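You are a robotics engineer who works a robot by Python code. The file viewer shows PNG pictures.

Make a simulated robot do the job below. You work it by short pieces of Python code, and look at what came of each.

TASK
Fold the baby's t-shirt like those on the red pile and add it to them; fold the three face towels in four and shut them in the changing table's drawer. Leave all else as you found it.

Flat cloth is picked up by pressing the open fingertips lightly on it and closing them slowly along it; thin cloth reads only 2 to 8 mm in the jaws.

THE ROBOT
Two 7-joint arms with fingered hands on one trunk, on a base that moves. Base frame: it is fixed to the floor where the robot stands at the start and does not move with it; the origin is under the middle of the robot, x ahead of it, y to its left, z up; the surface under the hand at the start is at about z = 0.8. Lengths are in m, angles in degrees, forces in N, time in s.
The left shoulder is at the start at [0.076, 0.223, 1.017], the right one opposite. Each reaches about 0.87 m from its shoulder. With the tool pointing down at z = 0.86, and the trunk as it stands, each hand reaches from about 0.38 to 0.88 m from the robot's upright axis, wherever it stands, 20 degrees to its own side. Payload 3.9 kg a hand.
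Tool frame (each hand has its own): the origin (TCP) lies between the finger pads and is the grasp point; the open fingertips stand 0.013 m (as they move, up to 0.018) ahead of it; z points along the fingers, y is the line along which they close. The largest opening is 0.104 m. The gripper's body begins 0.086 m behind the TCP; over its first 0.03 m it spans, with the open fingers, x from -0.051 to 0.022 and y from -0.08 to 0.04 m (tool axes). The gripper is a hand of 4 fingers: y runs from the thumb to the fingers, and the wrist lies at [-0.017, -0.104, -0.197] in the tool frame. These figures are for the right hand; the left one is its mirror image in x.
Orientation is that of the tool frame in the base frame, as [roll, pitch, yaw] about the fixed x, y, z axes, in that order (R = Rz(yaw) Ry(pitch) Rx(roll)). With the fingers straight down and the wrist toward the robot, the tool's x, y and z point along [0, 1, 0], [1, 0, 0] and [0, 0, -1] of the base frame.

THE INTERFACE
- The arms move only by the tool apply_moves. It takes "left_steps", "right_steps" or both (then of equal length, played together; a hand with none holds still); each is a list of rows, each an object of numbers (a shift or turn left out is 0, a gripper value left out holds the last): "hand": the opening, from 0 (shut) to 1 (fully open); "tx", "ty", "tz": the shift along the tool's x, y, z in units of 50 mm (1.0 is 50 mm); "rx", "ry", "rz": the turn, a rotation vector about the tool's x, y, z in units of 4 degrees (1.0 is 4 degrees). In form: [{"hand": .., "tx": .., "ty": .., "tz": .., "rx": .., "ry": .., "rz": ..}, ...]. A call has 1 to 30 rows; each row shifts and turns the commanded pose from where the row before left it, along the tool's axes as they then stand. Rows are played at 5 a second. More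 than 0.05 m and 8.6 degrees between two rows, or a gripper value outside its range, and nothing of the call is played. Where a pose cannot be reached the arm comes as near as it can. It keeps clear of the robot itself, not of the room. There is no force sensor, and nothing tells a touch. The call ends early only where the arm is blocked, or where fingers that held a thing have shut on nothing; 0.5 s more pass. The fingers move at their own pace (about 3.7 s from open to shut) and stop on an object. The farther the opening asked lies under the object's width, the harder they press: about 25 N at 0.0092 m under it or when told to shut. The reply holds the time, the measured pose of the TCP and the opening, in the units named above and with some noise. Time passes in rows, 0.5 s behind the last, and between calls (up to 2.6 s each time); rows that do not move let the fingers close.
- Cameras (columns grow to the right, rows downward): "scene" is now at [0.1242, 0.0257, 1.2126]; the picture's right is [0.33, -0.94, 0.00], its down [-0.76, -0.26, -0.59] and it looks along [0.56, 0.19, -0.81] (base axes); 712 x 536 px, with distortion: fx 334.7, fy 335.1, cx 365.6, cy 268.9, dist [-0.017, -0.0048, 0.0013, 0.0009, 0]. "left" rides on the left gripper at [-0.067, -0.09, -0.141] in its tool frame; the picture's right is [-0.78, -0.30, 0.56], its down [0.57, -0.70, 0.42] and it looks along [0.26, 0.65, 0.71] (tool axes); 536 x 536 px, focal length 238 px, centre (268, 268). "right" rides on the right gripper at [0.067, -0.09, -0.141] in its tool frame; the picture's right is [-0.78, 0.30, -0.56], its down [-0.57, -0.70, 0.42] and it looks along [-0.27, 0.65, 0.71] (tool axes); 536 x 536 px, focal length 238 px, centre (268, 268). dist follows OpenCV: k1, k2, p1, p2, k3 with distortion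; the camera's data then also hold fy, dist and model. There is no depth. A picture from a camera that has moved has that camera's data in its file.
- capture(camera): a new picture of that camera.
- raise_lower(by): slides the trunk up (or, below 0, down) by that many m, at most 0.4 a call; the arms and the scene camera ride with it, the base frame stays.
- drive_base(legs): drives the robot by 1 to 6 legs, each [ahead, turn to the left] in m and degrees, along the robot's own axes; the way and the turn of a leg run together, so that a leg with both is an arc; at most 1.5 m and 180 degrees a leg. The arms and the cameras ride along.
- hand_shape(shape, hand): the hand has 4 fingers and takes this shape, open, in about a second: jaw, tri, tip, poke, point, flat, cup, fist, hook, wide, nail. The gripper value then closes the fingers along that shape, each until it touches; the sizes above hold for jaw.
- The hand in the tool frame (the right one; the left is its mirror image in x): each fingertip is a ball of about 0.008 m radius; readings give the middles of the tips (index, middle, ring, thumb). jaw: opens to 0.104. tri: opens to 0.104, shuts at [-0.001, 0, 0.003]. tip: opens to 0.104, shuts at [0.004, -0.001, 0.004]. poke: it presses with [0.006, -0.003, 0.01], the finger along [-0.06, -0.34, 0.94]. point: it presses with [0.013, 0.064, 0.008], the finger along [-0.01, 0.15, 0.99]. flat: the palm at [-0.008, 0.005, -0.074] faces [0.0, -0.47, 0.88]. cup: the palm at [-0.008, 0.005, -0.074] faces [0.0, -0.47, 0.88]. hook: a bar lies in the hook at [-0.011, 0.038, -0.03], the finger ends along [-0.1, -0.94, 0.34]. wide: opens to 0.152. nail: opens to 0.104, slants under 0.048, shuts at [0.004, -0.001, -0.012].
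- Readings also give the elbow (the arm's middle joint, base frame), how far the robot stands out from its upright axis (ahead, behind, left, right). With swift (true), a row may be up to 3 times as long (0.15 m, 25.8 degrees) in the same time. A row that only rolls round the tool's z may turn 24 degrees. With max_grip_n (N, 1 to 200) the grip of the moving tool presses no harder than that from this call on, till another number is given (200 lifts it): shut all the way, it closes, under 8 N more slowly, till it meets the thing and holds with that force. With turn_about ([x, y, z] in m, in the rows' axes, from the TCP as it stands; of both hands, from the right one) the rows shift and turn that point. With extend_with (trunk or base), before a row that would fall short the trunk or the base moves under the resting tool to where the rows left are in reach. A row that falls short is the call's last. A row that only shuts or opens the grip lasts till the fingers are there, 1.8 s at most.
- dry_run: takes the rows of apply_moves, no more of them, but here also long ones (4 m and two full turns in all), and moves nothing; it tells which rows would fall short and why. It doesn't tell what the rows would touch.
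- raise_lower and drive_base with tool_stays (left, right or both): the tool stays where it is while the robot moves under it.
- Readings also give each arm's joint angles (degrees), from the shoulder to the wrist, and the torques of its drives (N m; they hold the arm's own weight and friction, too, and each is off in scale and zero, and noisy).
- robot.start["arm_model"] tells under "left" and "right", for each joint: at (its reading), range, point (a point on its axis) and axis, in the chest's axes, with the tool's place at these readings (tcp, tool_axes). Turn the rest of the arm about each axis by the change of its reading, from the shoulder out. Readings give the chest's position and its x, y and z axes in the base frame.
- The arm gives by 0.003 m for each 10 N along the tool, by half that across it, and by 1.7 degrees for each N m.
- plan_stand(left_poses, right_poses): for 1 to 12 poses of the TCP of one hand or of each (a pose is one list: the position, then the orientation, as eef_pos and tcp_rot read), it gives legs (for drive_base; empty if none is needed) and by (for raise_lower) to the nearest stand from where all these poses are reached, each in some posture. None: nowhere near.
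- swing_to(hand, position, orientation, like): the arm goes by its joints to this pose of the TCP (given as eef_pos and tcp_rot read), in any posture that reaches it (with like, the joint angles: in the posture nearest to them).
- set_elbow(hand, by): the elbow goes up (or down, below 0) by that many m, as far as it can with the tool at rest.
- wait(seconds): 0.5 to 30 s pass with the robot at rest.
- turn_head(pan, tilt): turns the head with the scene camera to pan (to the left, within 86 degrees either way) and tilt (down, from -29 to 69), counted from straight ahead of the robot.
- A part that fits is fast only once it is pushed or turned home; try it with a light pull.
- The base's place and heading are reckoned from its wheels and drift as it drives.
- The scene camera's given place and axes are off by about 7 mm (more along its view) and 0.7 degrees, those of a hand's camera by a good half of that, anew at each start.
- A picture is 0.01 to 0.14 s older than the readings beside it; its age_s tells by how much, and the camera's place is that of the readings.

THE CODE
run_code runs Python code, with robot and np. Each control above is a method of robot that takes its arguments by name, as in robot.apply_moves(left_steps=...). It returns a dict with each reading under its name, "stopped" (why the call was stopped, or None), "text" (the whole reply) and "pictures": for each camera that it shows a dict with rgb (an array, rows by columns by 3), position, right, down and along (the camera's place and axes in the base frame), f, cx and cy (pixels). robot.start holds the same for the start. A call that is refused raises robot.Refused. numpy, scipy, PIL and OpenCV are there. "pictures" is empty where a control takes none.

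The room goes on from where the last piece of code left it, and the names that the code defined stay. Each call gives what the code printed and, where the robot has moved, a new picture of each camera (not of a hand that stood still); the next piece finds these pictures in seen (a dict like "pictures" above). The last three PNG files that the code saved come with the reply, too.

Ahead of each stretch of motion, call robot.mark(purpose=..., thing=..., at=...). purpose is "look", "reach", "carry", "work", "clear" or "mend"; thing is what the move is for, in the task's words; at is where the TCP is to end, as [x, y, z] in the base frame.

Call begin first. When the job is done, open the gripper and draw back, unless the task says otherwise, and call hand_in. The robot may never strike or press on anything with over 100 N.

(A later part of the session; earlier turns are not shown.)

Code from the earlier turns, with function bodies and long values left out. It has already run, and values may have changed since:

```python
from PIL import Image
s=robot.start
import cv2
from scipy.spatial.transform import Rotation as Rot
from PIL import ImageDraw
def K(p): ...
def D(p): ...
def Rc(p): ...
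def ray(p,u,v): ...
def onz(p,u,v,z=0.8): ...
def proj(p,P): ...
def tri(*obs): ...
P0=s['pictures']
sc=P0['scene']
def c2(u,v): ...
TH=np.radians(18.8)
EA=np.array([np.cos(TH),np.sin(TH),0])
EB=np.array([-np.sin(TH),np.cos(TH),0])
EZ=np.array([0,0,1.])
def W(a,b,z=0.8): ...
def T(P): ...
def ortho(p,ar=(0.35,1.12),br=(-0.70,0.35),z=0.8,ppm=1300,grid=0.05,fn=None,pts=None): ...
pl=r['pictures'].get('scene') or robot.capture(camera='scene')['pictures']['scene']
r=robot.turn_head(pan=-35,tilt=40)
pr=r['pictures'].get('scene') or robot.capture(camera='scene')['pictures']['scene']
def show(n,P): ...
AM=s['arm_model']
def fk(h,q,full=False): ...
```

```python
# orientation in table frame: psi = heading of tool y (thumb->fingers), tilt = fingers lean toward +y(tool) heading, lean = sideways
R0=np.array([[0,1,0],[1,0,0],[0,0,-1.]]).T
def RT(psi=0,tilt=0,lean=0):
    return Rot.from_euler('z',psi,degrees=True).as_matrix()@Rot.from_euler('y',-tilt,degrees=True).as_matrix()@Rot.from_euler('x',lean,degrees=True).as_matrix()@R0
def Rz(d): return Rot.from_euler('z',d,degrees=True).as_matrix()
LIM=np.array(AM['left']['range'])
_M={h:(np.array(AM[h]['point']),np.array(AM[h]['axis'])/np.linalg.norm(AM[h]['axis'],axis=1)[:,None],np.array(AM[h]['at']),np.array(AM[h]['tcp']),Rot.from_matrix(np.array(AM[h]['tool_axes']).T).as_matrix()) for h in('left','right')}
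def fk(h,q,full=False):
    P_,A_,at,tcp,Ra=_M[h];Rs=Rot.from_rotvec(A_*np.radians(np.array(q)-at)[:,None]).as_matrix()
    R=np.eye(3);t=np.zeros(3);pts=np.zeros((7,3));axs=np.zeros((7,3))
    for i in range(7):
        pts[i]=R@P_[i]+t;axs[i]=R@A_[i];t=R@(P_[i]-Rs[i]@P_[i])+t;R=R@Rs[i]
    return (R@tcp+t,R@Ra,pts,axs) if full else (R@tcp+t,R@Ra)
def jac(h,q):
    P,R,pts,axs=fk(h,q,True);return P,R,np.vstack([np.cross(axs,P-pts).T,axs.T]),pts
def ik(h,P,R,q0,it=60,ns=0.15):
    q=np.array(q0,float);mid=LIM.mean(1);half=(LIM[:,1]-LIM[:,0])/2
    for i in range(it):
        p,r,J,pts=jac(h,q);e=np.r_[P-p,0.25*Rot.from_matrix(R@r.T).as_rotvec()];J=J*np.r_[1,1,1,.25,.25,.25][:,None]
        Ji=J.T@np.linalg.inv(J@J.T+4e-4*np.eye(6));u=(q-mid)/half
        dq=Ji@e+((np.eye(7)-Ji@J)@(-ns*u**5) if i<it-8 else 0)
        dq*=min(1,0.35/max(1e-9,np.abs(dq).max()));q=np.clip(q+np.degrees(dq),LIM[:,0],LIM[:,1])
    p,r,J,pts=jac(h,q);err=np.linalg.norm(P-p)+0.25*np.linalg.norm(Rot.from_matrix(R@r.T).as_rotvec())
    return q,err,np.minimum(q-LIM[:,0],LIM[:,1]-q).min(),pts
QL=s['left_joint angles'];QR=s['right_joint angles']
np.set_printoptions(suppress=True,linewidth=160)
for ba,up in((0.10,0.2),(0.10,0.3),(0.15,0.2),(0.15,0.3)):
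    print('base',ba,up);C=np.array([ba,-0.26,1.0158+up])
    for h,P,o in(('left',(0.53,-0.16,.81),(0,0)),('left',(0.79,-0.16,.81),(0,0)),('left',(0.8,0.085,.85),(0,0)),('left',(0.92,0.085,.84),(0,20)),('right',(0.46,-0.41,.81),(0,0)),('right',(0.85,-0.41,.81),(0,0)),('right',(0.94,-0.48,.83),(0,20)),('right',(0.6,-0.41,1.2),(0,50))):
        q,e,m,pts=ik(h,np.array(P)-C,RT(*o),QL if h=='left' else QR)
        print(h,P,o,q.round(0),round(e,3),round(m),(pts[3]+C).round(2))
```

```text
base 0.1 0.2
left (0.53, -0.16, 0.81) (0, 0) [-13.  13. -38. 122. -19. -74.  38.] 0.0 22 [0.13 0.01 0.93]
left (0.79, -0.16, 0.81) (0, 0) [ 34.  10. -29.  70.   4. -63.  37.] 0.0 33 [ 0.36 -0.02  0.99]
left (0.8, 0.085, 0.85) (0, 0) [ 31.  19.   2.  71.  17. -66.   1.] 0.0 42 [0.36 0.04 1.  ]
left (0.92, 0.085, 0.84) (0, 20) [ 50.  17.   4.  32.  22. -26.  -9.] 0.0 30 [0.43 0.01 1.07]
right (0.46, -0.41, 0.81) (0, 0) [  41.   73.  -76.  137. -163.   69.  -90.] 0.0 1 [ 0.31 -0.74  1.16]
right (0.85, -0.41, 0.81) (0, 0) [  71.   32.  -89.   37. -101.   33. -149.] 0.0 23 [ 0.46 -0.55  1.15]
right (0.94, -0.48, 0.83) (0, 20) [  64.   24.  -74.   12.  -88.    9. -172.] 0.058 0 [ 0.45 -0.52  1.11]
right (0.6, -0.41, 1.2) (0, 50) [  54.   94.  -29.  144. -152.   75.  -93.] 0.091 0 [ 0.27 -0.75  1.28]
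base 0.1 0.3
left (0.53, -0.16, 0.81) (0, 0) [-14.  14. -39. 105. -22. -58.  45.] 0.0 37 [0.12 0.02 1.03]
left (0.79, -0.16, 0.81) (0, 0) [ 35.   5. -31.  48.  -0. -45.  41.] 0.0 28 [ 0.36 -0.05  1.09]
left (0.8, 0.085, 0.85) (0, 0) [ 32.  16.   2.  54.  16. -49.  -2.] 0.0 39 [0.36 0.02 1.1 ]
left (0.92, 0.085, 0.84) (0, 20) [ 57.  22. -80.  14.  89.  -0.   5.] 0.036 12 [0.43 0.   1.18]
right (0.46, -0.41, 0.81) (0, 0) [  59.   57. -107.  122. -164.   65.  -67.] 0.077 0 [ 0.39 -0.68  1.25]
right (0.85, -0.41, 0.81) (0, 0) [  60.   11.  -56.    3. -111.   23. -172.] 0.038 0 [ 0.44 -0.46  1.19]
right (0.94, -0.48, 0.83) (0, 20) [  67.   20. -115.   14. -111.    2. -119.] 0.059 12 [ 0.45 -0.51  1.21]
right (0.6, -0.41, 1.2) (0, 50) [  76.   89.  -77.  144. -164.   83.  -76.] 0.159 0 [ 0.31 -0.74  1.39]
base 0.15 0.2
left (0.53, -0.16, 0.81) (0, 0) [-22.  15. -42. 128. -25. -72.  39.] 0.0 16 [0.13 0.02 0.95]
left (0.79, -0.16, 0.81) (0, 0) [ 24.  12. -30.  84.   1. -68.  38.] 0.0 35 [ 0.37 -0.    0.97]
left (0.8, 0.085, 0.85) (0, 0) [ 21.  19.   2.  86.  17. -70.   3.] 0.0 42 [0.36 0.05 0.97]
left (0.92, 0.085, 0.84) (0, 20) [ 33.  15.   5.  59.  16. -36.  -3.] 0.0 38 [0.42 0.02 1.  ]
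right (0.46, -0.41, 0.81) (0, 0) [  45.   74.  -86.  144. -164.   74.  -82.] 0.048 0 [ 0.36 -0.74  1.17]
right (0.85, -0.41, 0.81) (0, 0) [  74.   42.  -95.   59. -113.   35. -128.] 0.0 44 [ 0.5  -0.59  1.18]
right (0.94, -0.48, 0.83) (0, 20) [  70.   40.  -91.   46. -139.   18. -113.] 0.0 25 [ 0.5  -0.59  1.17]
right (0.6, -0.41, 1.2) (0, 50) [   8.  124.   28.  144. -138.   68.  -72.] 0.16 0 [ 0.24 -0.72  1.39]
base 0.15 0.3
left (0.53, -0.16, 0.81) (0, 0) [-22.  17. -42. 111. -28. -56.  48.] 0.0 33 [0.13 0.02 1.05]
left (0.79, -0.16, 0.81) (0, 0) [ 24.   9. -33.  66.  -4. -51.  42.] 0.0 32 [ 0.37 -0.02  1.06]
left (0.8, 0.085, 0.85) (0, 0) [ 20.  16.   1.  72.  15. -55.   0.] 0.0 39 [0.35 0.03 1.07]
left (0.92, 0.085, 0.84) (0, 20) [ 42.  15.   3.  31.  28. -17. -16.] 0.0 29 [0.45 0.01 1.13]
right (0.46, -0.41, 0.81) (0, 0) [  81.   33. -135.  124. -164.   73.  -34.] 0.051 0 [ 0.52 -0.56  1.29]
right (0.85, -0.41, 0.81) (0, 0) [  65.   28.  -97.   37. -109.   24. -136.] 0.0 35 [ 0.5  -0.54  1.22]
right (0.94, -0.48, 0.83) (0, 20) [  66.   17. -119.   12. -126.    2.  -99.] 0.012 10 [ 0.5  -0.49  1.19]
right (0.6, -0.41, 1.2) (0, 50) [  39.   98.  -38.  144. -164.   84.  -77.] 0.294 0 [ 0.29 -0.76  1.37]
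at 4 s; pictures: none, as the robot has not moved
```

```python
robot.mark(purpose="reach",thing="baby's t-shirt",at=W(0.63,-0.34,1.15).round(3).tolist())
r=robot.raise_lower(by=0.27);print(r['stopped'])
r=robot.drive_base(legs=[[0,-46],[0.304,0],[0,64.6]]);print(r['stopped'])
r=robot.turn_head(pan=0,tilt=54)
print(r['text']);print(T([*r['robot x, y, heading'][:2],0]))
```

```text
None
None
time_s: 16.2
left_eef_pos: [0.5674, 0.253, 1.1076]
left_tcp_rot: [-179.9, 0.3, 107.6]
left_gripper_width: 0.1035
left_shape: jaw
left_fingertips: [[-0.0118, 0.0591, 0.0029], [0.011, 0.0599, 0.0036], [0.0346, 0.0603, -0.0002], [-0.0004, -0.0599, 0.0013]]
left_joint angles: [17.3, 9.1, 17.4, 132.6, 13.0, -114.3, -3.2]
left_joint torques: [12.83, 3.63, 1.3, 4.92, -0.27, 0.52, 0.03]
left_elbow: [0.312, 0.0991, 1.0229]
right_eef_pos: [0.7133, -0.1332, 1.1532]
right_tcp_rot: [179.9, 0.2, 107.2]
right_gripper_width: 0.1038
right_shape: jaw
right_fingertips: [[0.0123, 0.0589, 0.0028], [-0.0115, 0.0598, 0.0034], [-0.0346, 0.0599, -0.0005], [-0.0001, -0.0592, 0.0005]]
right_joint angles: [68.0, 59.9, -46.5, 117.7, -120.5, 91.9, -114.6]
right_joint torques: [18.46, 3.48, 13.06, -0.16, -0.08, -0.41, 0.13]
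right_elbow: [0.6281, -0.517, 1.2881]
trunk travel left (down, up): [-0.738, 0.202]
robot x, y, heading: [0.212, -0.2158, 17.4]
stands out: [0.58, 0.24, 0.39, 0.48]
chest position: [0.2123, -0.2161, 1.2853]
chest axes: [[0.9543, 0.2987, -0.0002], [-0.2987, 0.9543, 0.0], [0.0002, 0.0, 1.0]]
head pan, tilt: [-0.1, 54.0]
[ 0.13114471 -0.27260724  0.        ]
at 16 s; pictures: scene, right, left
```

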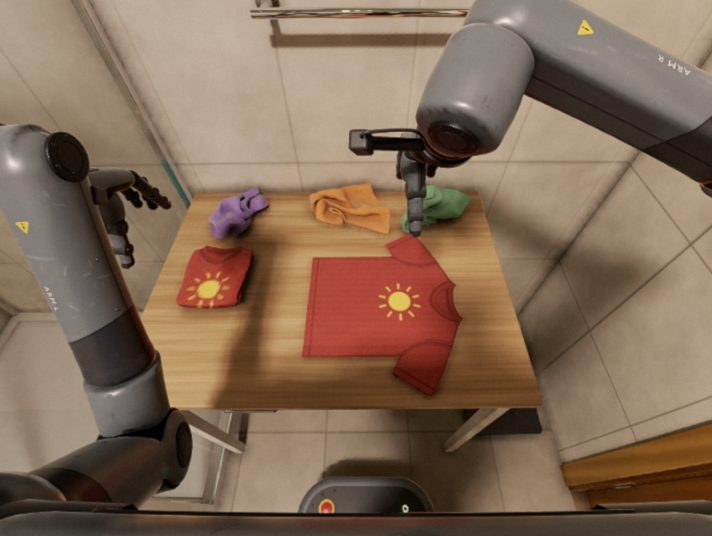

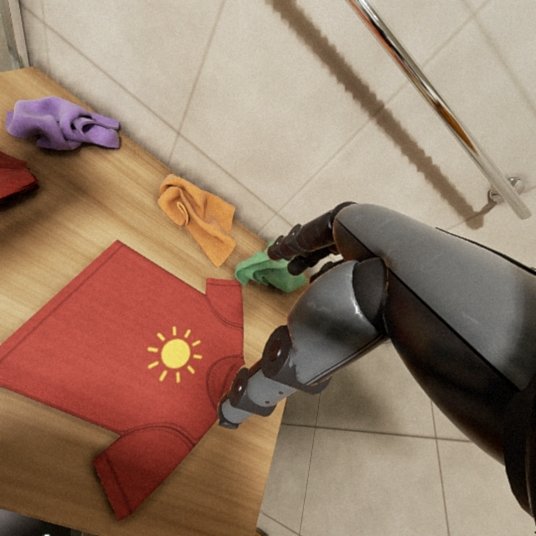

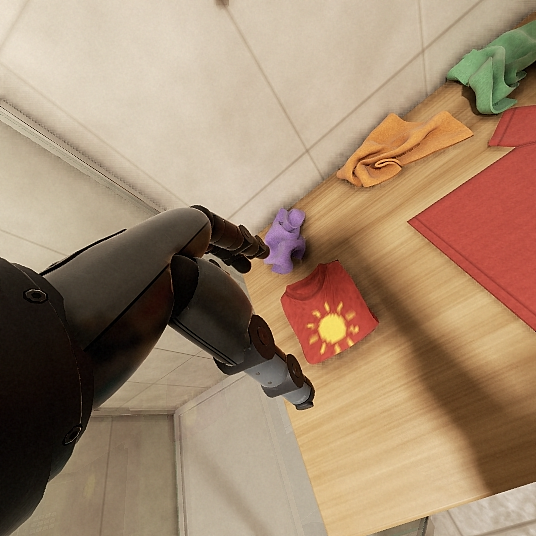

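```python
P1=dict(seen)
def zoom(p,box,k=4,fn='a.png',grid=20,pts=None):
    im=Image.fromarray(p['rgb']).crop(box).resize((int((box[2]-box[0])*k),int((box[3]-box[1])*k)),Image.LANCZOS)
    d=ImageDraw.Draw(im,'RGBA')
    if grid:
        for u in range(-(-box[0]//grid)*grid,box[2],grid):
            x=(u-box[0]+.5)*k;d.line([x,0,x,im.size[1]],fill=(0,0,255,45));d.text((x+2,2),str(u),fill=(0,0,200,255))
        for v in range(-(-box[1]//grid)*grid,box[3],grid):
            y=(v-box[1]+.5)*k;d.line([0,y,im.size[0],y],fill=(0,0,255,45));d.text((2,y+1),str(v),fill=(0,0,200,255))
    for q in (pts if pts is not None else []):
        x=(q[0]-box[0]+.5)*k;y=(q[1]-box[1]+.5)*k;d.ellipse([x-4,y-4,x+4,y+4],outline=(0,255,255,255),width=2)
    if fn: im.save(fn)
    return im
zoom(P1['scene'],(150,170,560,420),3.5,'a.png')
zoom(P1['right'],(0,50,330,536),2.5,'b.png')
zoom(P1['left'],(230,0,536,400),3,'c.png')
```

```text
at 16 s; pictures: a.png, b.png, c.png
```

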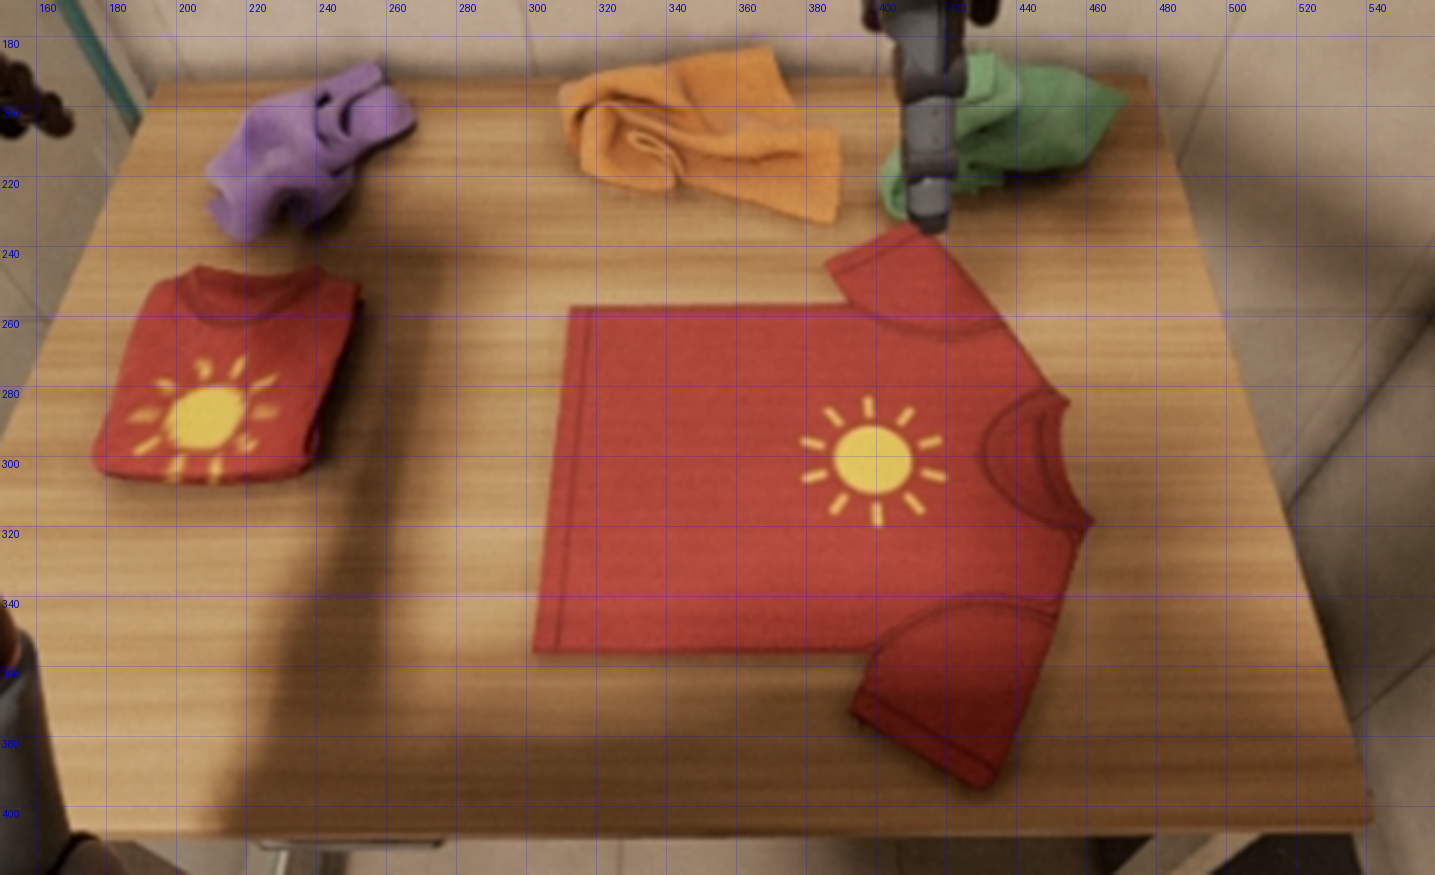

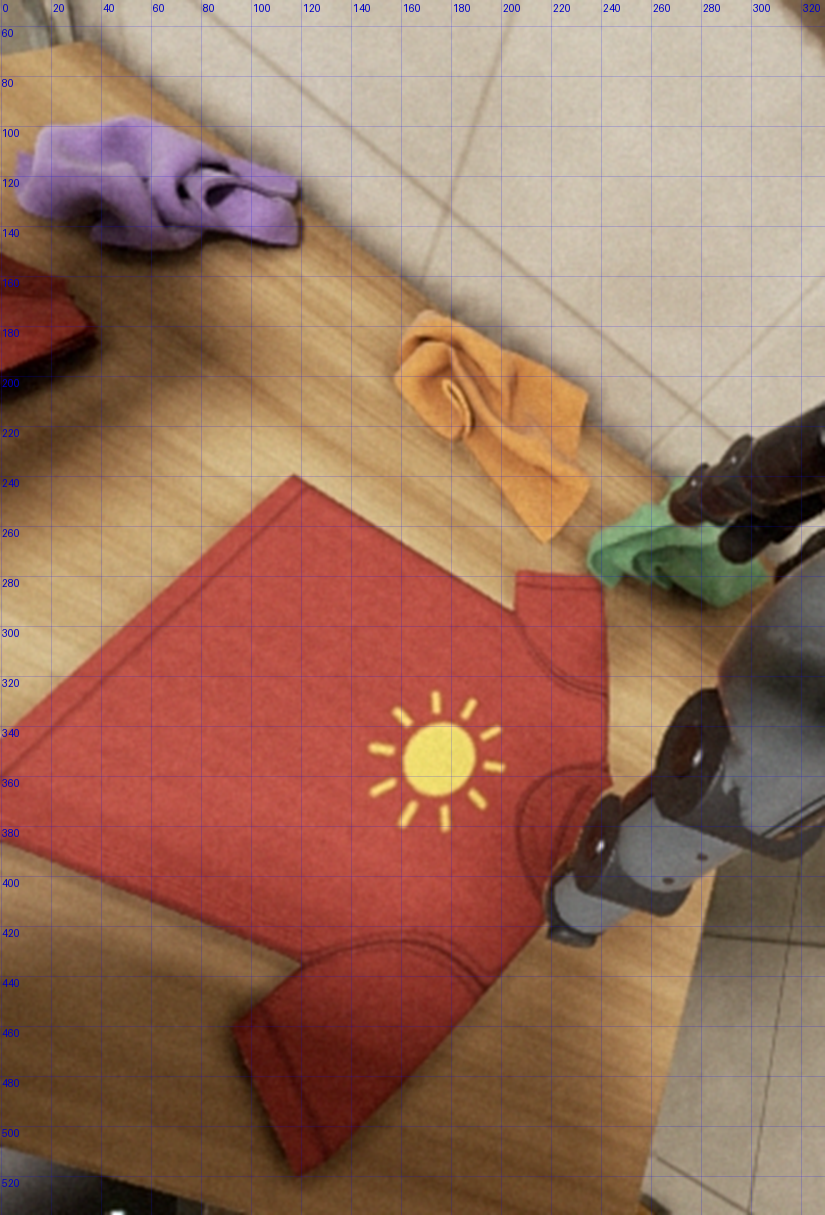

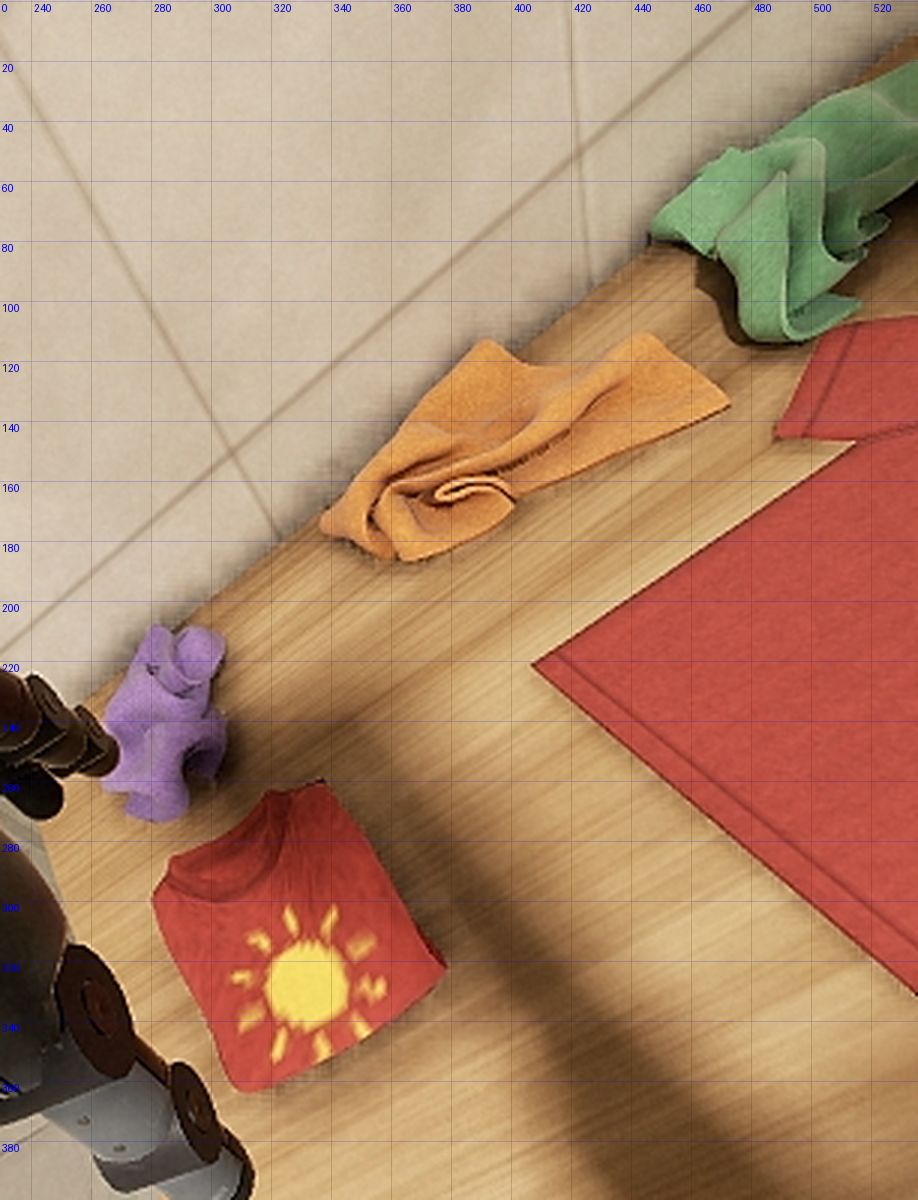

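```python
from scipy.optimize import least_squares
def Z(box0,k,d): return {n:(box0[0]+x/k-.5,box0[1]+y/k-.5) for n,(x,y) in d.items()}
OBS=[('scene',1,P1['scene'],Z((150,170),3.5,dict(hf=(570,306),hn=(532,654),af=(848,303),an=(873,653),cfi=(823,263),cni=(851,712),cno=(988,790),sun=(873,460),nf=(1071,401),nn=(1094,521),oc=(835,224),BL=(160,80),BR=(1146,76),FR=(1373,822),ps=(205,418)))),
('right',1,P1['right'],Z((0,50),2.5,dict(hf=(294,474),af=(514,612),an=(303,964),cfi=(517,570),cni=(232,1026),cno=(299,1178),sun=(439,759),oc=(545,542),BL=(85,41)))),
('left',1,P1['left'],Z((230,0),3,dict(hf=(531,665),af=(857,441),cfi=(775,436),oc=(731,405),ps=(306,985)))),
('scene',0,P0['scene'],Z((230,40),3,dict(hf=(592,287),hn=(638,550),af=(878,289),an=(1004,556),cfi=(840,262),cni=(998,601),cno=(1166,669),oc=(836,231),BL=(130,128),ps=(259,341)))),
('right',0,P0['right'],Z((0,0),2,dict(hf=(411,210),hn=(311,481),af=(611,339),cfi=(600,309),oc=(605,290)))),
('left',0,P0['left'],Z((0,0),2,dict(hf=(667,122),ps=(527,369),BL=(293,420))))]
def corr(p,c):
    q=dict(p);R=Rc(p);q['position']=np.array(p['position'])+R.T@c[3:6]
    R2=Rot.from_rotvec(c[:3]).as_matrix()@R;q['right'],q['down'],q['along']=R2;return q
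names=sorted({n for o in OBS for n in o[3]})
X0={n:onz(P1['scene'],*OBS[0][3][n],.805) for n in names}
CI={'scene':0,'right':1,'left':2}
def toolR(rot): return Rot.from_euler('xyz',rot,degrees=True).as_matrix()
def tipW(rr,h,i): return np.array(rr[h+'_eef_pos'])+toolR(rr[h+'_tcp_rot'])@np.array(rr[h+'_fingertips'][i])
r1=r
def res(x):
    C=x[:18].reshape(3,6);bs=x[18:21];zs=x[21];X=dict(zip(names,x[22:].reshape(-1,3)));o=[]
    for c,ep,p,d in OBS:
        q=corr(p,C[CI[c]])
        for n,uv in d.items():
            P=X[n]
            if ep==0: P=Rz(np.degrees(bs[2]))@P+[bs[0],bs[1],0]
            o+=list((proj(q,P)[0]-uv)/0.7)
    for n in names:
        if n in('BL','BR','FR'): o.append((X[n][2]-(zs-0.006))/0.003)
        elif n not in('ps','oc'): o.append((X[n][2]-zs)/0.0015)
    o+=list(C[0,:3]/0.008)+list(C[0,3:]/[.004,.004,.007])+list(C[1:,:3].ravel()/0.006)+list(C[1:,3:].ravel()/0.0035)+list(bs/[.01,.01,.02])
    return np.array(o)
sol=least_squares(res,np.r_[np.zeros(21),.805,np.array([X0[n] for n in names]).ravel()])
x=sol.x;print('rms',np.sqrt(np.mean(sol.fun**2)));CAL={c:x[:18].reshape(3,6)[i] for c,i in CI.items()}
cov=np.linalg.inv(sol.jac.T@sol.jac)
print({c:(np.degrees(v[:3]).round(2),v[3:].round(4)) for c,v in CAL.items()});print('base',x[18:21],'zs',x[21],np.sqrt(cov[21,21]))
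XS=dict(zip(names,x[22:].reshape(-1,3)))
for n in names: print(n,T(XS[n]).round(4))
def C_(p,c): return corr(p,CAL[c])
zoom(P1['scene'],(380,150,460,250),8,'a.png',pts=proj(C_(P1['scene'],'scene'),[tipW(r1,'right',i) for i in range(4)]))
zoom(P1['scene'],(100,170,200,280),8,'b.png',pts=proj(C_(P1['scene'],'scene'),[tipW(r1,'left',i) for i in range(4)]))
ortho(C_(P1['scene'],'scene'),z=x[21],fn='c.png')
```

```text
rms 0.506411784978262
{'scene': (array([-0.54, -0.1 ,  0.09]), array([-0.001 , -0.0013, -0.0001])), 'right': (array([0.28, 0.33, 0.11]), array([-0.0005,  0.0019,  0.0039])), 'left': (array([ 0.01, -0.05, -0.25]), array([-0.0012,  0.0025, -0.0051]))}
base [-0.00640515 -0.00480509  0.01252769] zs 0.8073536038537052 0.0030734722835197314
BL [1.0685 0.2277 0.801 ]
BR [ 1.0546 -0.6397  0.8014]
FR [ 0.4272 -0.6269  0.8014]
af [ 0.8019 -0.3593  0.8074]
an [ 0.5305 -0.3543  0.8075]
cfi [ 0.8382 -0.3439  0.8081]
cni [ 0.4959 -0.338   0.8077]
cno [ 0.4489 -0.4101  0.8076]
hf [ 0.804  -0.154   0.8062]
hn [ 0.5354 -0.1483  0.807 ]
nf [ 0.7099 -0.5073  0.8074]
nn [ 0.6164 -0.5049  0.8074]
oc [ 0.8798 -0.3532  0.8083]
ps [0.6905 0.0755 0.8382]
sun [ 0.6654 -0.3656  0.8074]
at 16 s; pictures: a.png, b.png, c.png
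```

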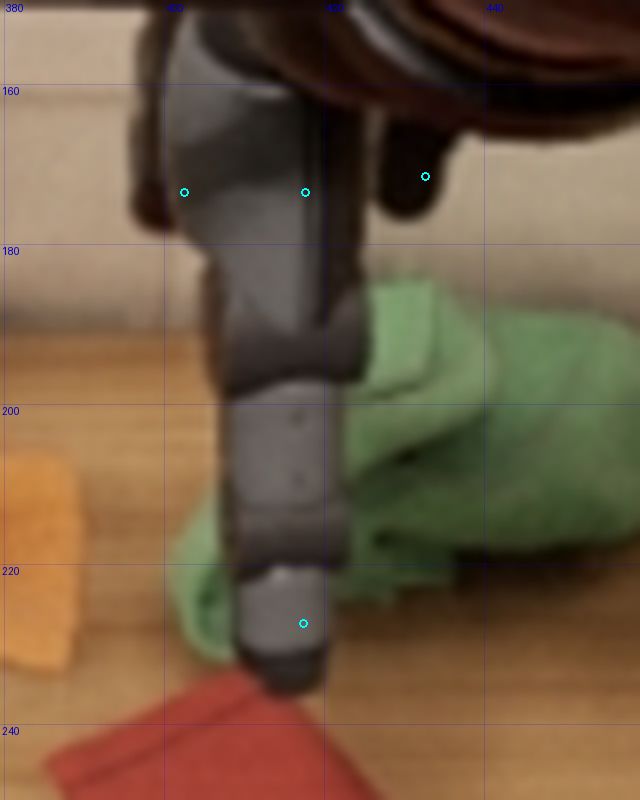

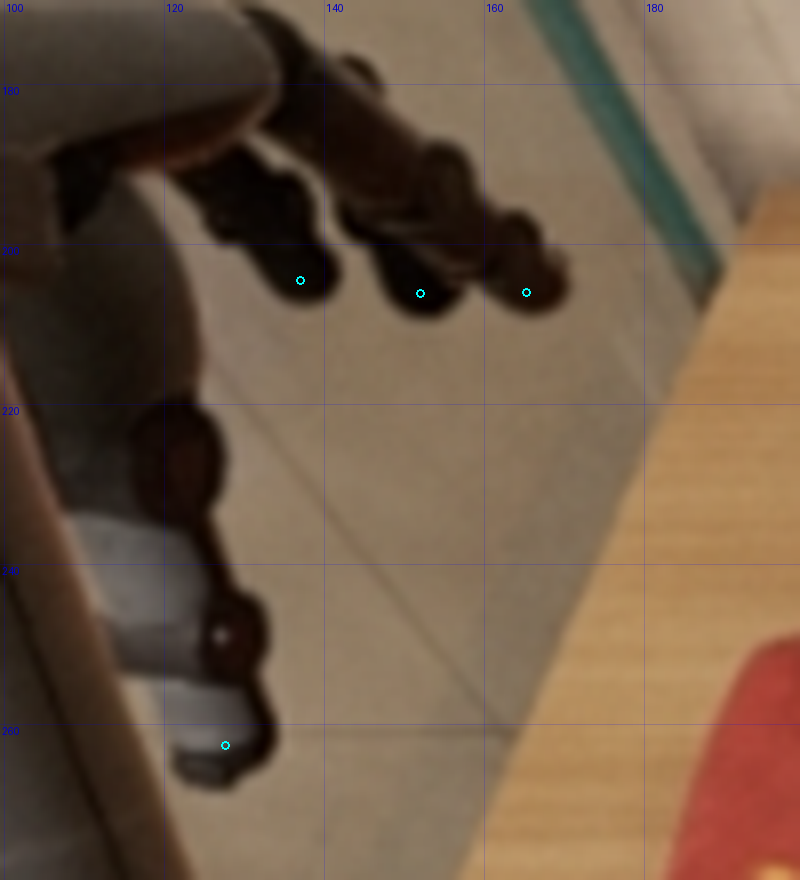

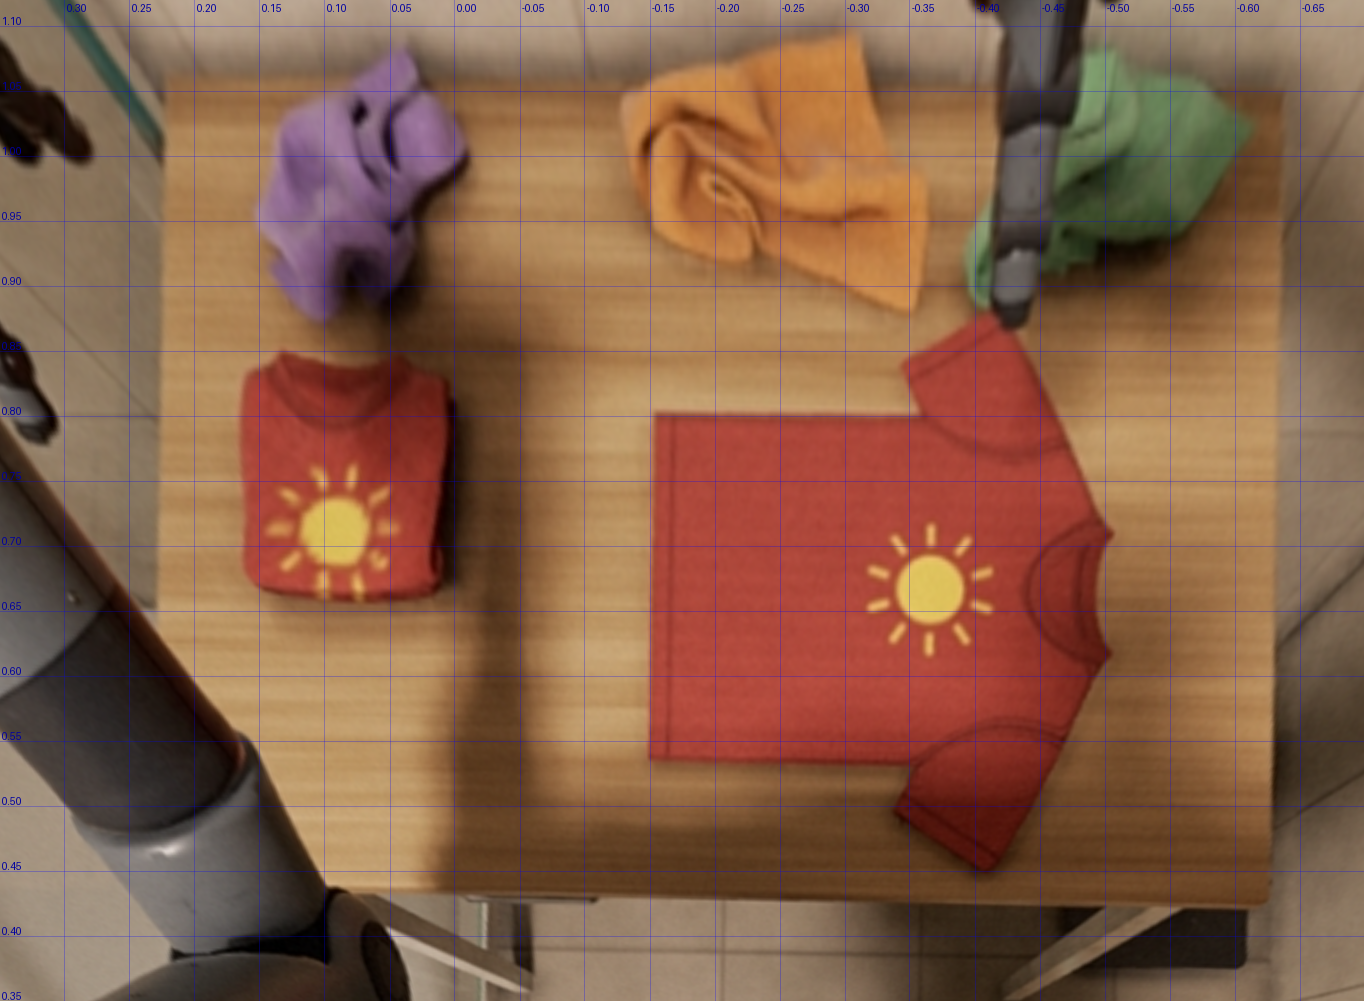

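```python
TH=np.radians(17.75)
EA=np.array([np.cos(TH),np.sin(TH),0]);EB=np.array([-np.sin(TH),np.cos(TH),0])
def RW(psi=0,tilt=0,lean=0): return Rz(np.degrees(TH))@RT(psi,tilt,lean)
for n in names: print(n,T(XS[n]).round(4))
ortho(C_(P1['scene'],'scene'),ar=(0.6,0.9),br=(-0.05,0.25),z=0.836,ppm=2500,grid=0.02,fn='a.png')
ortho(C_(P1['left'],'left'),ar=(0.6,0.9),br=(-0.05,0.25),z=0.836,ppm=2500,grid=0.02,fn='b.png')
LAST=r1
def chest(rr=None):
    rr=rr or LAST; return np.array(rr['chest position']),np.array(rr['chest axes']).T
def ikW(h,P,R,q0=None,dz=0,**k):
    c,A=chest();c=c+[0,0,dz];q,e,m,pts=ik(h,A.T@(P-c),A.T@R,q0 if q0 is not None else LAST[h+'_joint angles'],**k)
    return q,e,m,np.array([T(c+A@p) for p in pts])
QN=[10,15,-20,90,0,-60,25]
for h,b in(('left',-0.185),('right',-0.425)):
    for a,z,t in((.735,.92,0),(.735,.82,0),(.78,1.0,0),(.85,1.13,0),(.85,1.13,20),(.7,.97,0),(.55,.83,0)):
        q,e,m,pts=ikW(h,W(a,b,z),RW(0,t),QN);print(h,a,z,t,q.round(0),round(e,3),round(m),pts[3].round(2),pts[5].round(2))
cs=C_(P1['scene'],'scene');cr=C_(P1['right'],'right')
# rail height from the rail's line in two pictures
def plane(p,u1,u2):
    o,d1=ray(p,*u1);_,d2=ray(p,*u2);n=np.cross(d1,d2);return n/np.linalg.norm(n),o
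n1,o1=plane(cs,(260,14),(460,13));n2,o2=plane(cr,(356,3),(525,215))
print('rail',T(np.linalg.solve(np.array([n1,n2,EB]),[n1@o1,n2@o2,-0.3])))
```

```text
BL [1.0641 0.2472 0.801 ]
BR [ 1.0661 -0.6202  0.8014]
FR [ 0.4386 -0.619   0.8014]
af [ 0.8084 -0.3445  0.8074]
an [ 0.5369 -0.3445  0.8075]
cfi [ 0.8444 -0.3285  0.8081]
cni [ 0.502  -0.3288  0.8077]
cno [ 0.4563 -0.4018  0.8076]
hf [ 0.8066 -0.1393  0.8062]
hn [ 0.538  -0.1384  0.807 ]
nf [ 0.7191 -0.4942  0.8074]
nn [ 0.6256 -0.4935  0.8074]
oc [ 0.8861 -0.337   0.8083]
ps [0.689  0.0881 0.8382]
sun [ 0.6719 -0.3534  0.8074]
left 0.735 0.92 0 [ 21.  16. -34.  98.   1. -77.  43.] 0.0 38 [0.34 0.01 1.03] [ 0.63 -0.17  1.12]
left 0.735 0.82 0 [ 18.  14. -37.  84.  -4. -62.  47.] 0.0 37 [ 0.33 -0.    1.02] [ 0.63 -0.17  1.02]
left 0.78 1.0 0 [ 34.  18. -31.  95.  10. -84.  41.] 0.0 31 [0.4  0.   1.07] [ 0.68 -0.17  1.2 ]
left 0.85 1.13 0 [ 56.  20. -28.  81.  22. -90.  39.] 0.0 25 [ 0.48 -0.01  1.16] [ 0.75 -0.17  1.33]
left 0.85 1.13 20 [ 42.  17. -27.  94.   1. -76.  40.] 0.0 39 [ 0.44 -0.01  1.1 ] [ 0.68 -0.17  1.28]
left 0.7 0.97 0 [ 19.  16. -33. 110.   1. -87.  42.] 0.0 28 [0.33 0.01 1.03] [ 0.6  -0.17  1.17]
left 0.55 0.83 0 [-13.  18. -43. 116. -22. -67.  48.] 0.0 28 [0.16 0.02 1.01] [ 0.45 -0.17  1.03]
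right 0.735 0.92 0 [ 17.  20. -28. 101.   6. -75.  36.] 0.0 40 [ 0.32 -0.58  1.03] [ 0.63 -0.44  1.12]
right 0.735 0.82 0 [ 14.  18. -31.  87.   1. -59.  38.] 0.0 41 [ 0.3  -0.56  1.02] [ 0.63 -0.44  1.02]
right 0.78 1.0 0 [ 30.  23. -25.  99.  14. -83.  35.] 0.0 32 [ 0.38 -0.58  1.07] [ 0.68 -0.44  1.2 ]
right 0.85 1.13 0 [ 53.  26. -24.  85.  26. -89.  34.] 0.0 26 [ 0.47 -0.57  1.16] [ 0.75 -0.44  1.33]
right 0.85 1.13 20 [ 38.  21. -21.  98.   6. -74.  34.] 0.0 41 [ 0.42 -0.57  1.09] [ 0.68 -0.44  1.28]
right 0.7 0.97 0 [ 15.  22. -26. 114.   6. -85.  36.] 0.0 30 [ 0.31 -0.59  1.03] [ 0.6  -0.44  1.17]
right 0.55 0.83 0 [-18.  23. -35. 120. -15. -62.  40.] 0.0 24 [ 0.13 -0.59  1.02] [ 0.45 -0.44  1.03]
rail [ 1.00215279 -0.3         1.27651249]
at 16 s; pictures: a.png, b.png
```

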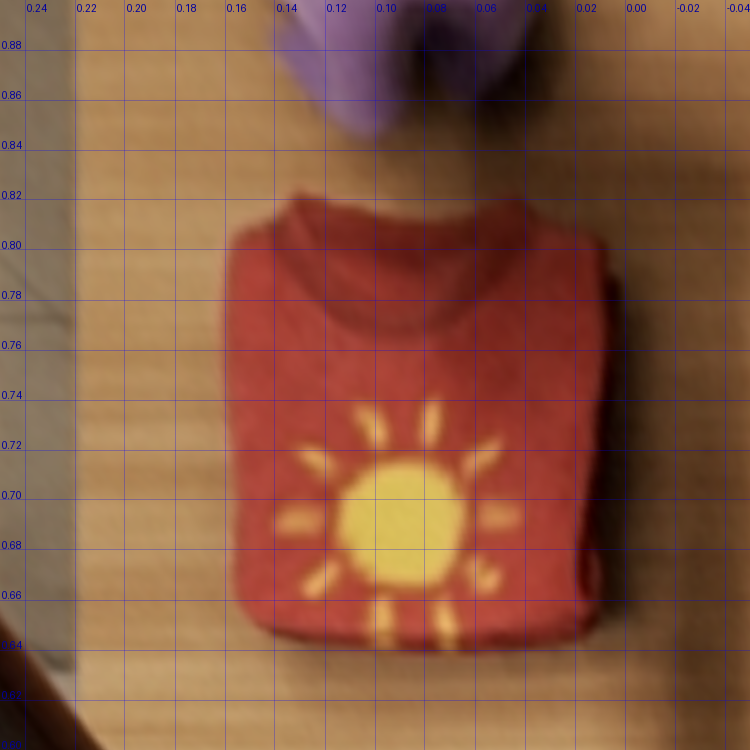

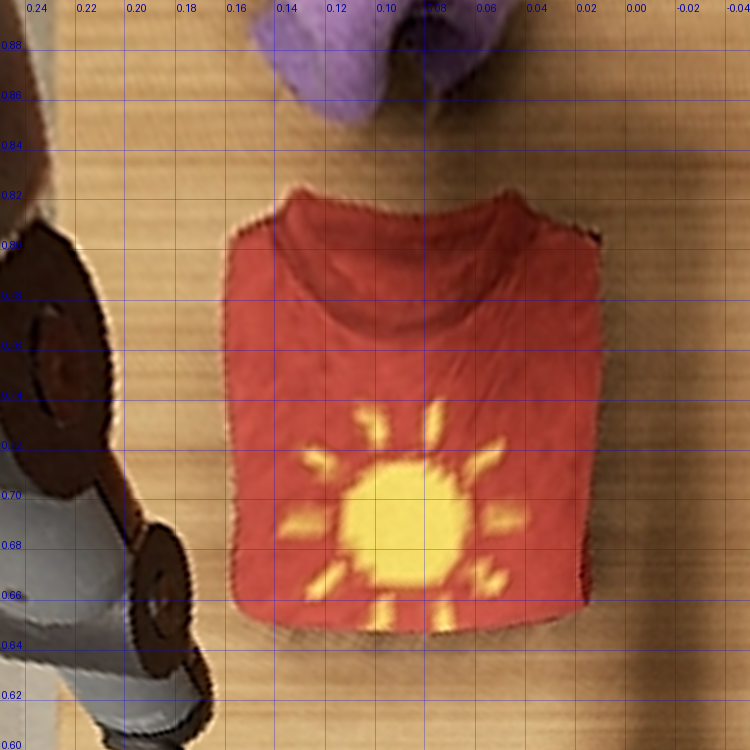

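```python
from scipy.interpolate import PchipInterpolator, CubicSpline
CMD={};HAND={'left':1.0,'right':1.0};HS=('left','right');LOG=[]
def meas(h,rr=None):
    rr=rr or LAST; return np.array(rr[h+'_eef_pos']),toolR(rr[h+'_tcp_rot'])
def sync(rr,hs=HS):
    global LAST; LAST=rr
    for h in hs: CMD[h]=meas(h,rr)
def eul(R):
    # inverse of RW
    M=Rz(-np.degrees(TH))@R@R0.T; e=Rot.from_matrix(M).as_euler('ZYX',degrees=True); return np.array([e[0],-e[1],e[2]])
def rep(rr=None,hs=HS,tips=False):
    rr=rr or LAST
    if rr['stopped']: print('STOPPED',rr['stopped'])
    for h in hs:
        P,R=meas(h,rr)
        print(h[0],'t%.1f'%rr['time_s'],T(P).round(4),eul(R).round(1),'err',(T(P-CMD[h][0])*1000).round(1),'w',rr[h+'_gripper_width'],'q',np.round(rr[h+'_joint angles']).astype(int),'tau',rr[h+'_joint torques'],'elb',T(rr[h+'_elbow']).round(2))
        if tips: print('   tips',rr[h+'_fingertips'])
def cur(h):
    P,R=CMD[h]; return list(T(P))+list(eul(R))+[HAND[h]]
def plan(paths,v=0.2,w=35,ease=True,n=None):
    # paths: {hand:[(a,b,z,psi,tilt,lean,hand),...]} same number of waypoints; None keeps the previous value
    Q={}
    for h,ws in paths.items():
        L=[cur(h)]
        for wp in ws:
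            wp=list(wp)+[None]*(7-len(wp)); L.append([L[-1][i] if x is None else x for i,x in enumerate(wp)])
        Q[h]=np.array(L,float)
    m=len(next(iter(Q.values())));dt=np.zeros(m-1)
    for h,q in Q.items():
        for i in range(m-1):
            ang=np.degrees(Rot.from_matrix(RW(*q[i,3:6]).T@RW(*q[i+1,3:6])).magnitude())
            dt[i]=max(dt[i],np.linalg.norm(q[i+1,:3]-q[i,:3])/v,ang/w,abs(q[i+1,6]-q[i,6])*3.0,1e-3)
    tt=np.r_[0,np.cumsum(dt)]
    F={h:(PchipInterpolator(tt,q,axis=0) if m>2 else (lambda t,q=q:q[0]+np.outer(t/tt[-1],q[1]-q[0]))) for h,q in Q.items()}
    N=n or max(1,int(np.ceil(tt[-1]*5))+(1 if ease else 0))
    while True:
        wv=np.ones(N)
        if ease and N>=4: wv[0]=wv[-1]=0.5
        ts=np.cumsum(wv)/wv.sum()*tt[-1];out={};ok=True
        for h in Q:
            S=F[h](ts);P,R=CMD[h];rows=[];poses=[]
            for x in S:
                P2=W(*x[:3]);R2=RW(*x[3:6]);d=R.T@(P2-P);rv=np.degrees(Rot.from_matrix(R.T@R2).as_rotvec())
                if np.linalg.norm(d)>0.0495 or np.linalg.norm(rv)>8.5: ok=False
                rows.append(dict(hand=float(np.clip(x[6],0,1)),tx=d[0]/.05,ty=d[1]/.05,tz=d[2]/.05,rx=rv[0]/4,ry=rv[1]/4,rz=rv[2]/4));P,R=P2,R2;poses.append((P,R))
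            out[h]=([{k:round(float(v_),5) for k,v_ in r_.items()} for r_ in rows],poses)
        if ok: return out
        N+=1
def play(out,**kw):
    global LAST
    N=len(next(iter(out.values()))[0]);k=int(np.ceil(N/30));sz=int(np.ceil(N/k))
    for i in range(0,N,sz):
        rr=robot.apply_moves(**{h+'_steps':o[0][i:i+sz] for h,o in out.items()},**kw);LAST=rr;LOG.append(rr)
        for h,o in out.items():
            j=min(N,i+sz)-1;CMD[h]=o[1][j];HAND[h]=o[0][j]['hand']
        if rr['stopped'] or 'short' in rr['text']:
            print('!!',rr['stopped'],[l for l in rr['text'].split('\n') if 'short' in l]);
            if rr['stopped']:
                rep(rr,list(out));sync(rr,list(out));raise RuntimeError('stopped')
    return rr
def go(left=None,right=None,v=0.2,w=35,ease=True,n=None,**kw):
    return play(plan({h:p for h,p in(('left',left),('right',right)) if p},v,w,ease,n),**kw)
def mark(p,t,a,b,z): robot.mark(purpose=p,thing=t,at=[round(float(x),3) for x in W(a,b,z)])
def rpy(R): return [float(x) for x in Rot.from_matrix(R).as_euler('xyz',degrees=True)]
mark('reach',"baby's t-shirt",.748,-.425,.92)
r=robot.swing_to(hand='right',position=[float(x) for x in W(.748,-.425,.92)],orientation=rpy(RW()),like=[17,20,-28,101,6,-75,36])
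sync(r);rep()
mark('reach',"baby's t-shirt",.748,-.182,.86)
r=go(left=[(.73,-.13,.95,0,0,0,.7),(.748,-.182,.86,0,0,0,.6)],right=[(.748,-.425,.88,0,0,0,.7),(.748,-.425,.86,0,0,0,.6)])
rep(tips=True);print(r['text'])
```

```text
l t21.0 [0.6175 0.0681 1.1075] [-0.2 -0.1 -0.3] err [0. 0. 0.] w 0.1035 q [  17    9   17  132   13 -114   -3] tau [12.88, 3.34, 1.12, 5.03, -0.25, 0.46, 0.04] elb [ 0.33 -0.    1.02]
r t21.0 [ 0.7478 -0.4247  0.9195] [-0.2  0.1  0.3] err [0. 0. 0.] w 0.1038 q [ 19  21 -28  99   7 -74  36] tau [15.83, 1.22, 6.98, 7.89, -1.53, 0.42, 0.09] elb [ 0.33 -0.58  1.03]
l t23.8 [ 0.7479 -0.1822  0.8603] [-0.1 -0.1  0.1] err [-0.1 -0.2  0.3] w 0.0639 q [ 20  12 -33  87  -2 -67  41] tau [15.24, -0.47, 5.21, 7.83, -0.89, 0.39, -0.02] elb [ 0.33 -0.01  1.03]
   tips [[-0.0103, 0.0384, 0.0037], [0.0115, 0.0385, 0.0044], [0.0328, 0.039, 0.0002], [-0.0005, -0.0402, 0.0024]]
r t23.8 [ 0.7478 -0.4258  0.8605] [-0.1 -0.3 -0.3] err [-0.2 -0.8  0.5] w 0.0651 q [ 18  20 -30  91   4 -65  37] tau [16.55, 0.94, 6.65, 7.96, -1.51, 0.47, 0.19] elb [ 0.32 -0.57  1.03]
   tips [[0.0101, 0.0387, 0.0035], [-0.011, 0.0392, 0.0046], [-0.0321, 0.0385, -0.0002], [-0.0001, -0.0408, 0.003]]
time_s: 23.8
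left_eef_pos: [0.7678, 0.0545, 0.8603]
left_tcp_rot: [-179.9, -0.1, 107.6]
left_gripper_width: 0.0639
left_shape: jaw
left_fingertips: [[-0.0103, 0.0384, 0.0037], [0.0115, 0.0385, 0.0044], [0.0328, 0.039, 0.0002], [-0.0005, -0.0402, 0.0024]]
left_joint angles: [19.7, 12.5, -33.2, 87.2, -2.4, -67.1, 41.4]
left_joint torques: [15.24, -0.47, 5.21, 7.83, -0.89, 0.39, -0.02]
left_elbow: [0.322, 0.092, 1.0251]
right_eef_pos: [0.842, -0.1776, 0.8605]
right_tcp_rot: [-179.7, 0.3, 107.7]
right_gripper_width: 0.0651
right_shape: jaw
right_fingertips: [[0.0101, 0.0387, 0.0035], [-0.011, 0.0392, 0.0046], [-0.0321, 0.0385, -0.0002], [-0.0001, -0.0408, 0.003]]
right_joint angles: [17.6, 19.5, -30.2, 90.8, 4.2, -65.4, 37.3]
right_joint torques: [16.55, 0.94, 6.65, 7.96, -1.51, 0.47, 0.19]
right_elbow: [0.4809, -0.4449, 1.029]
left joints allow a turn about the tool's z of: [120.0, -50.0]
right joints allow a turn about the tool's z of: [50.0, -120.0]
trunk travel left (down, up): [-0.738, 0.202]
robot x, y, heading: [0.212, -0.2158, 17.4]
stands out: [0.68, 0.24, 0.33, 0.37]
chest position: [0.2121, -0.2162, 1.2854]
chest axes: [[0.9543, 0.2988, 0.0], [-0.2988, 0.9543, 0.0], [0.0, 0.0, 1.0]]
head pan, tilt: [0.0, 54.0]
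at 24 s; pictures: scene, right, left
```

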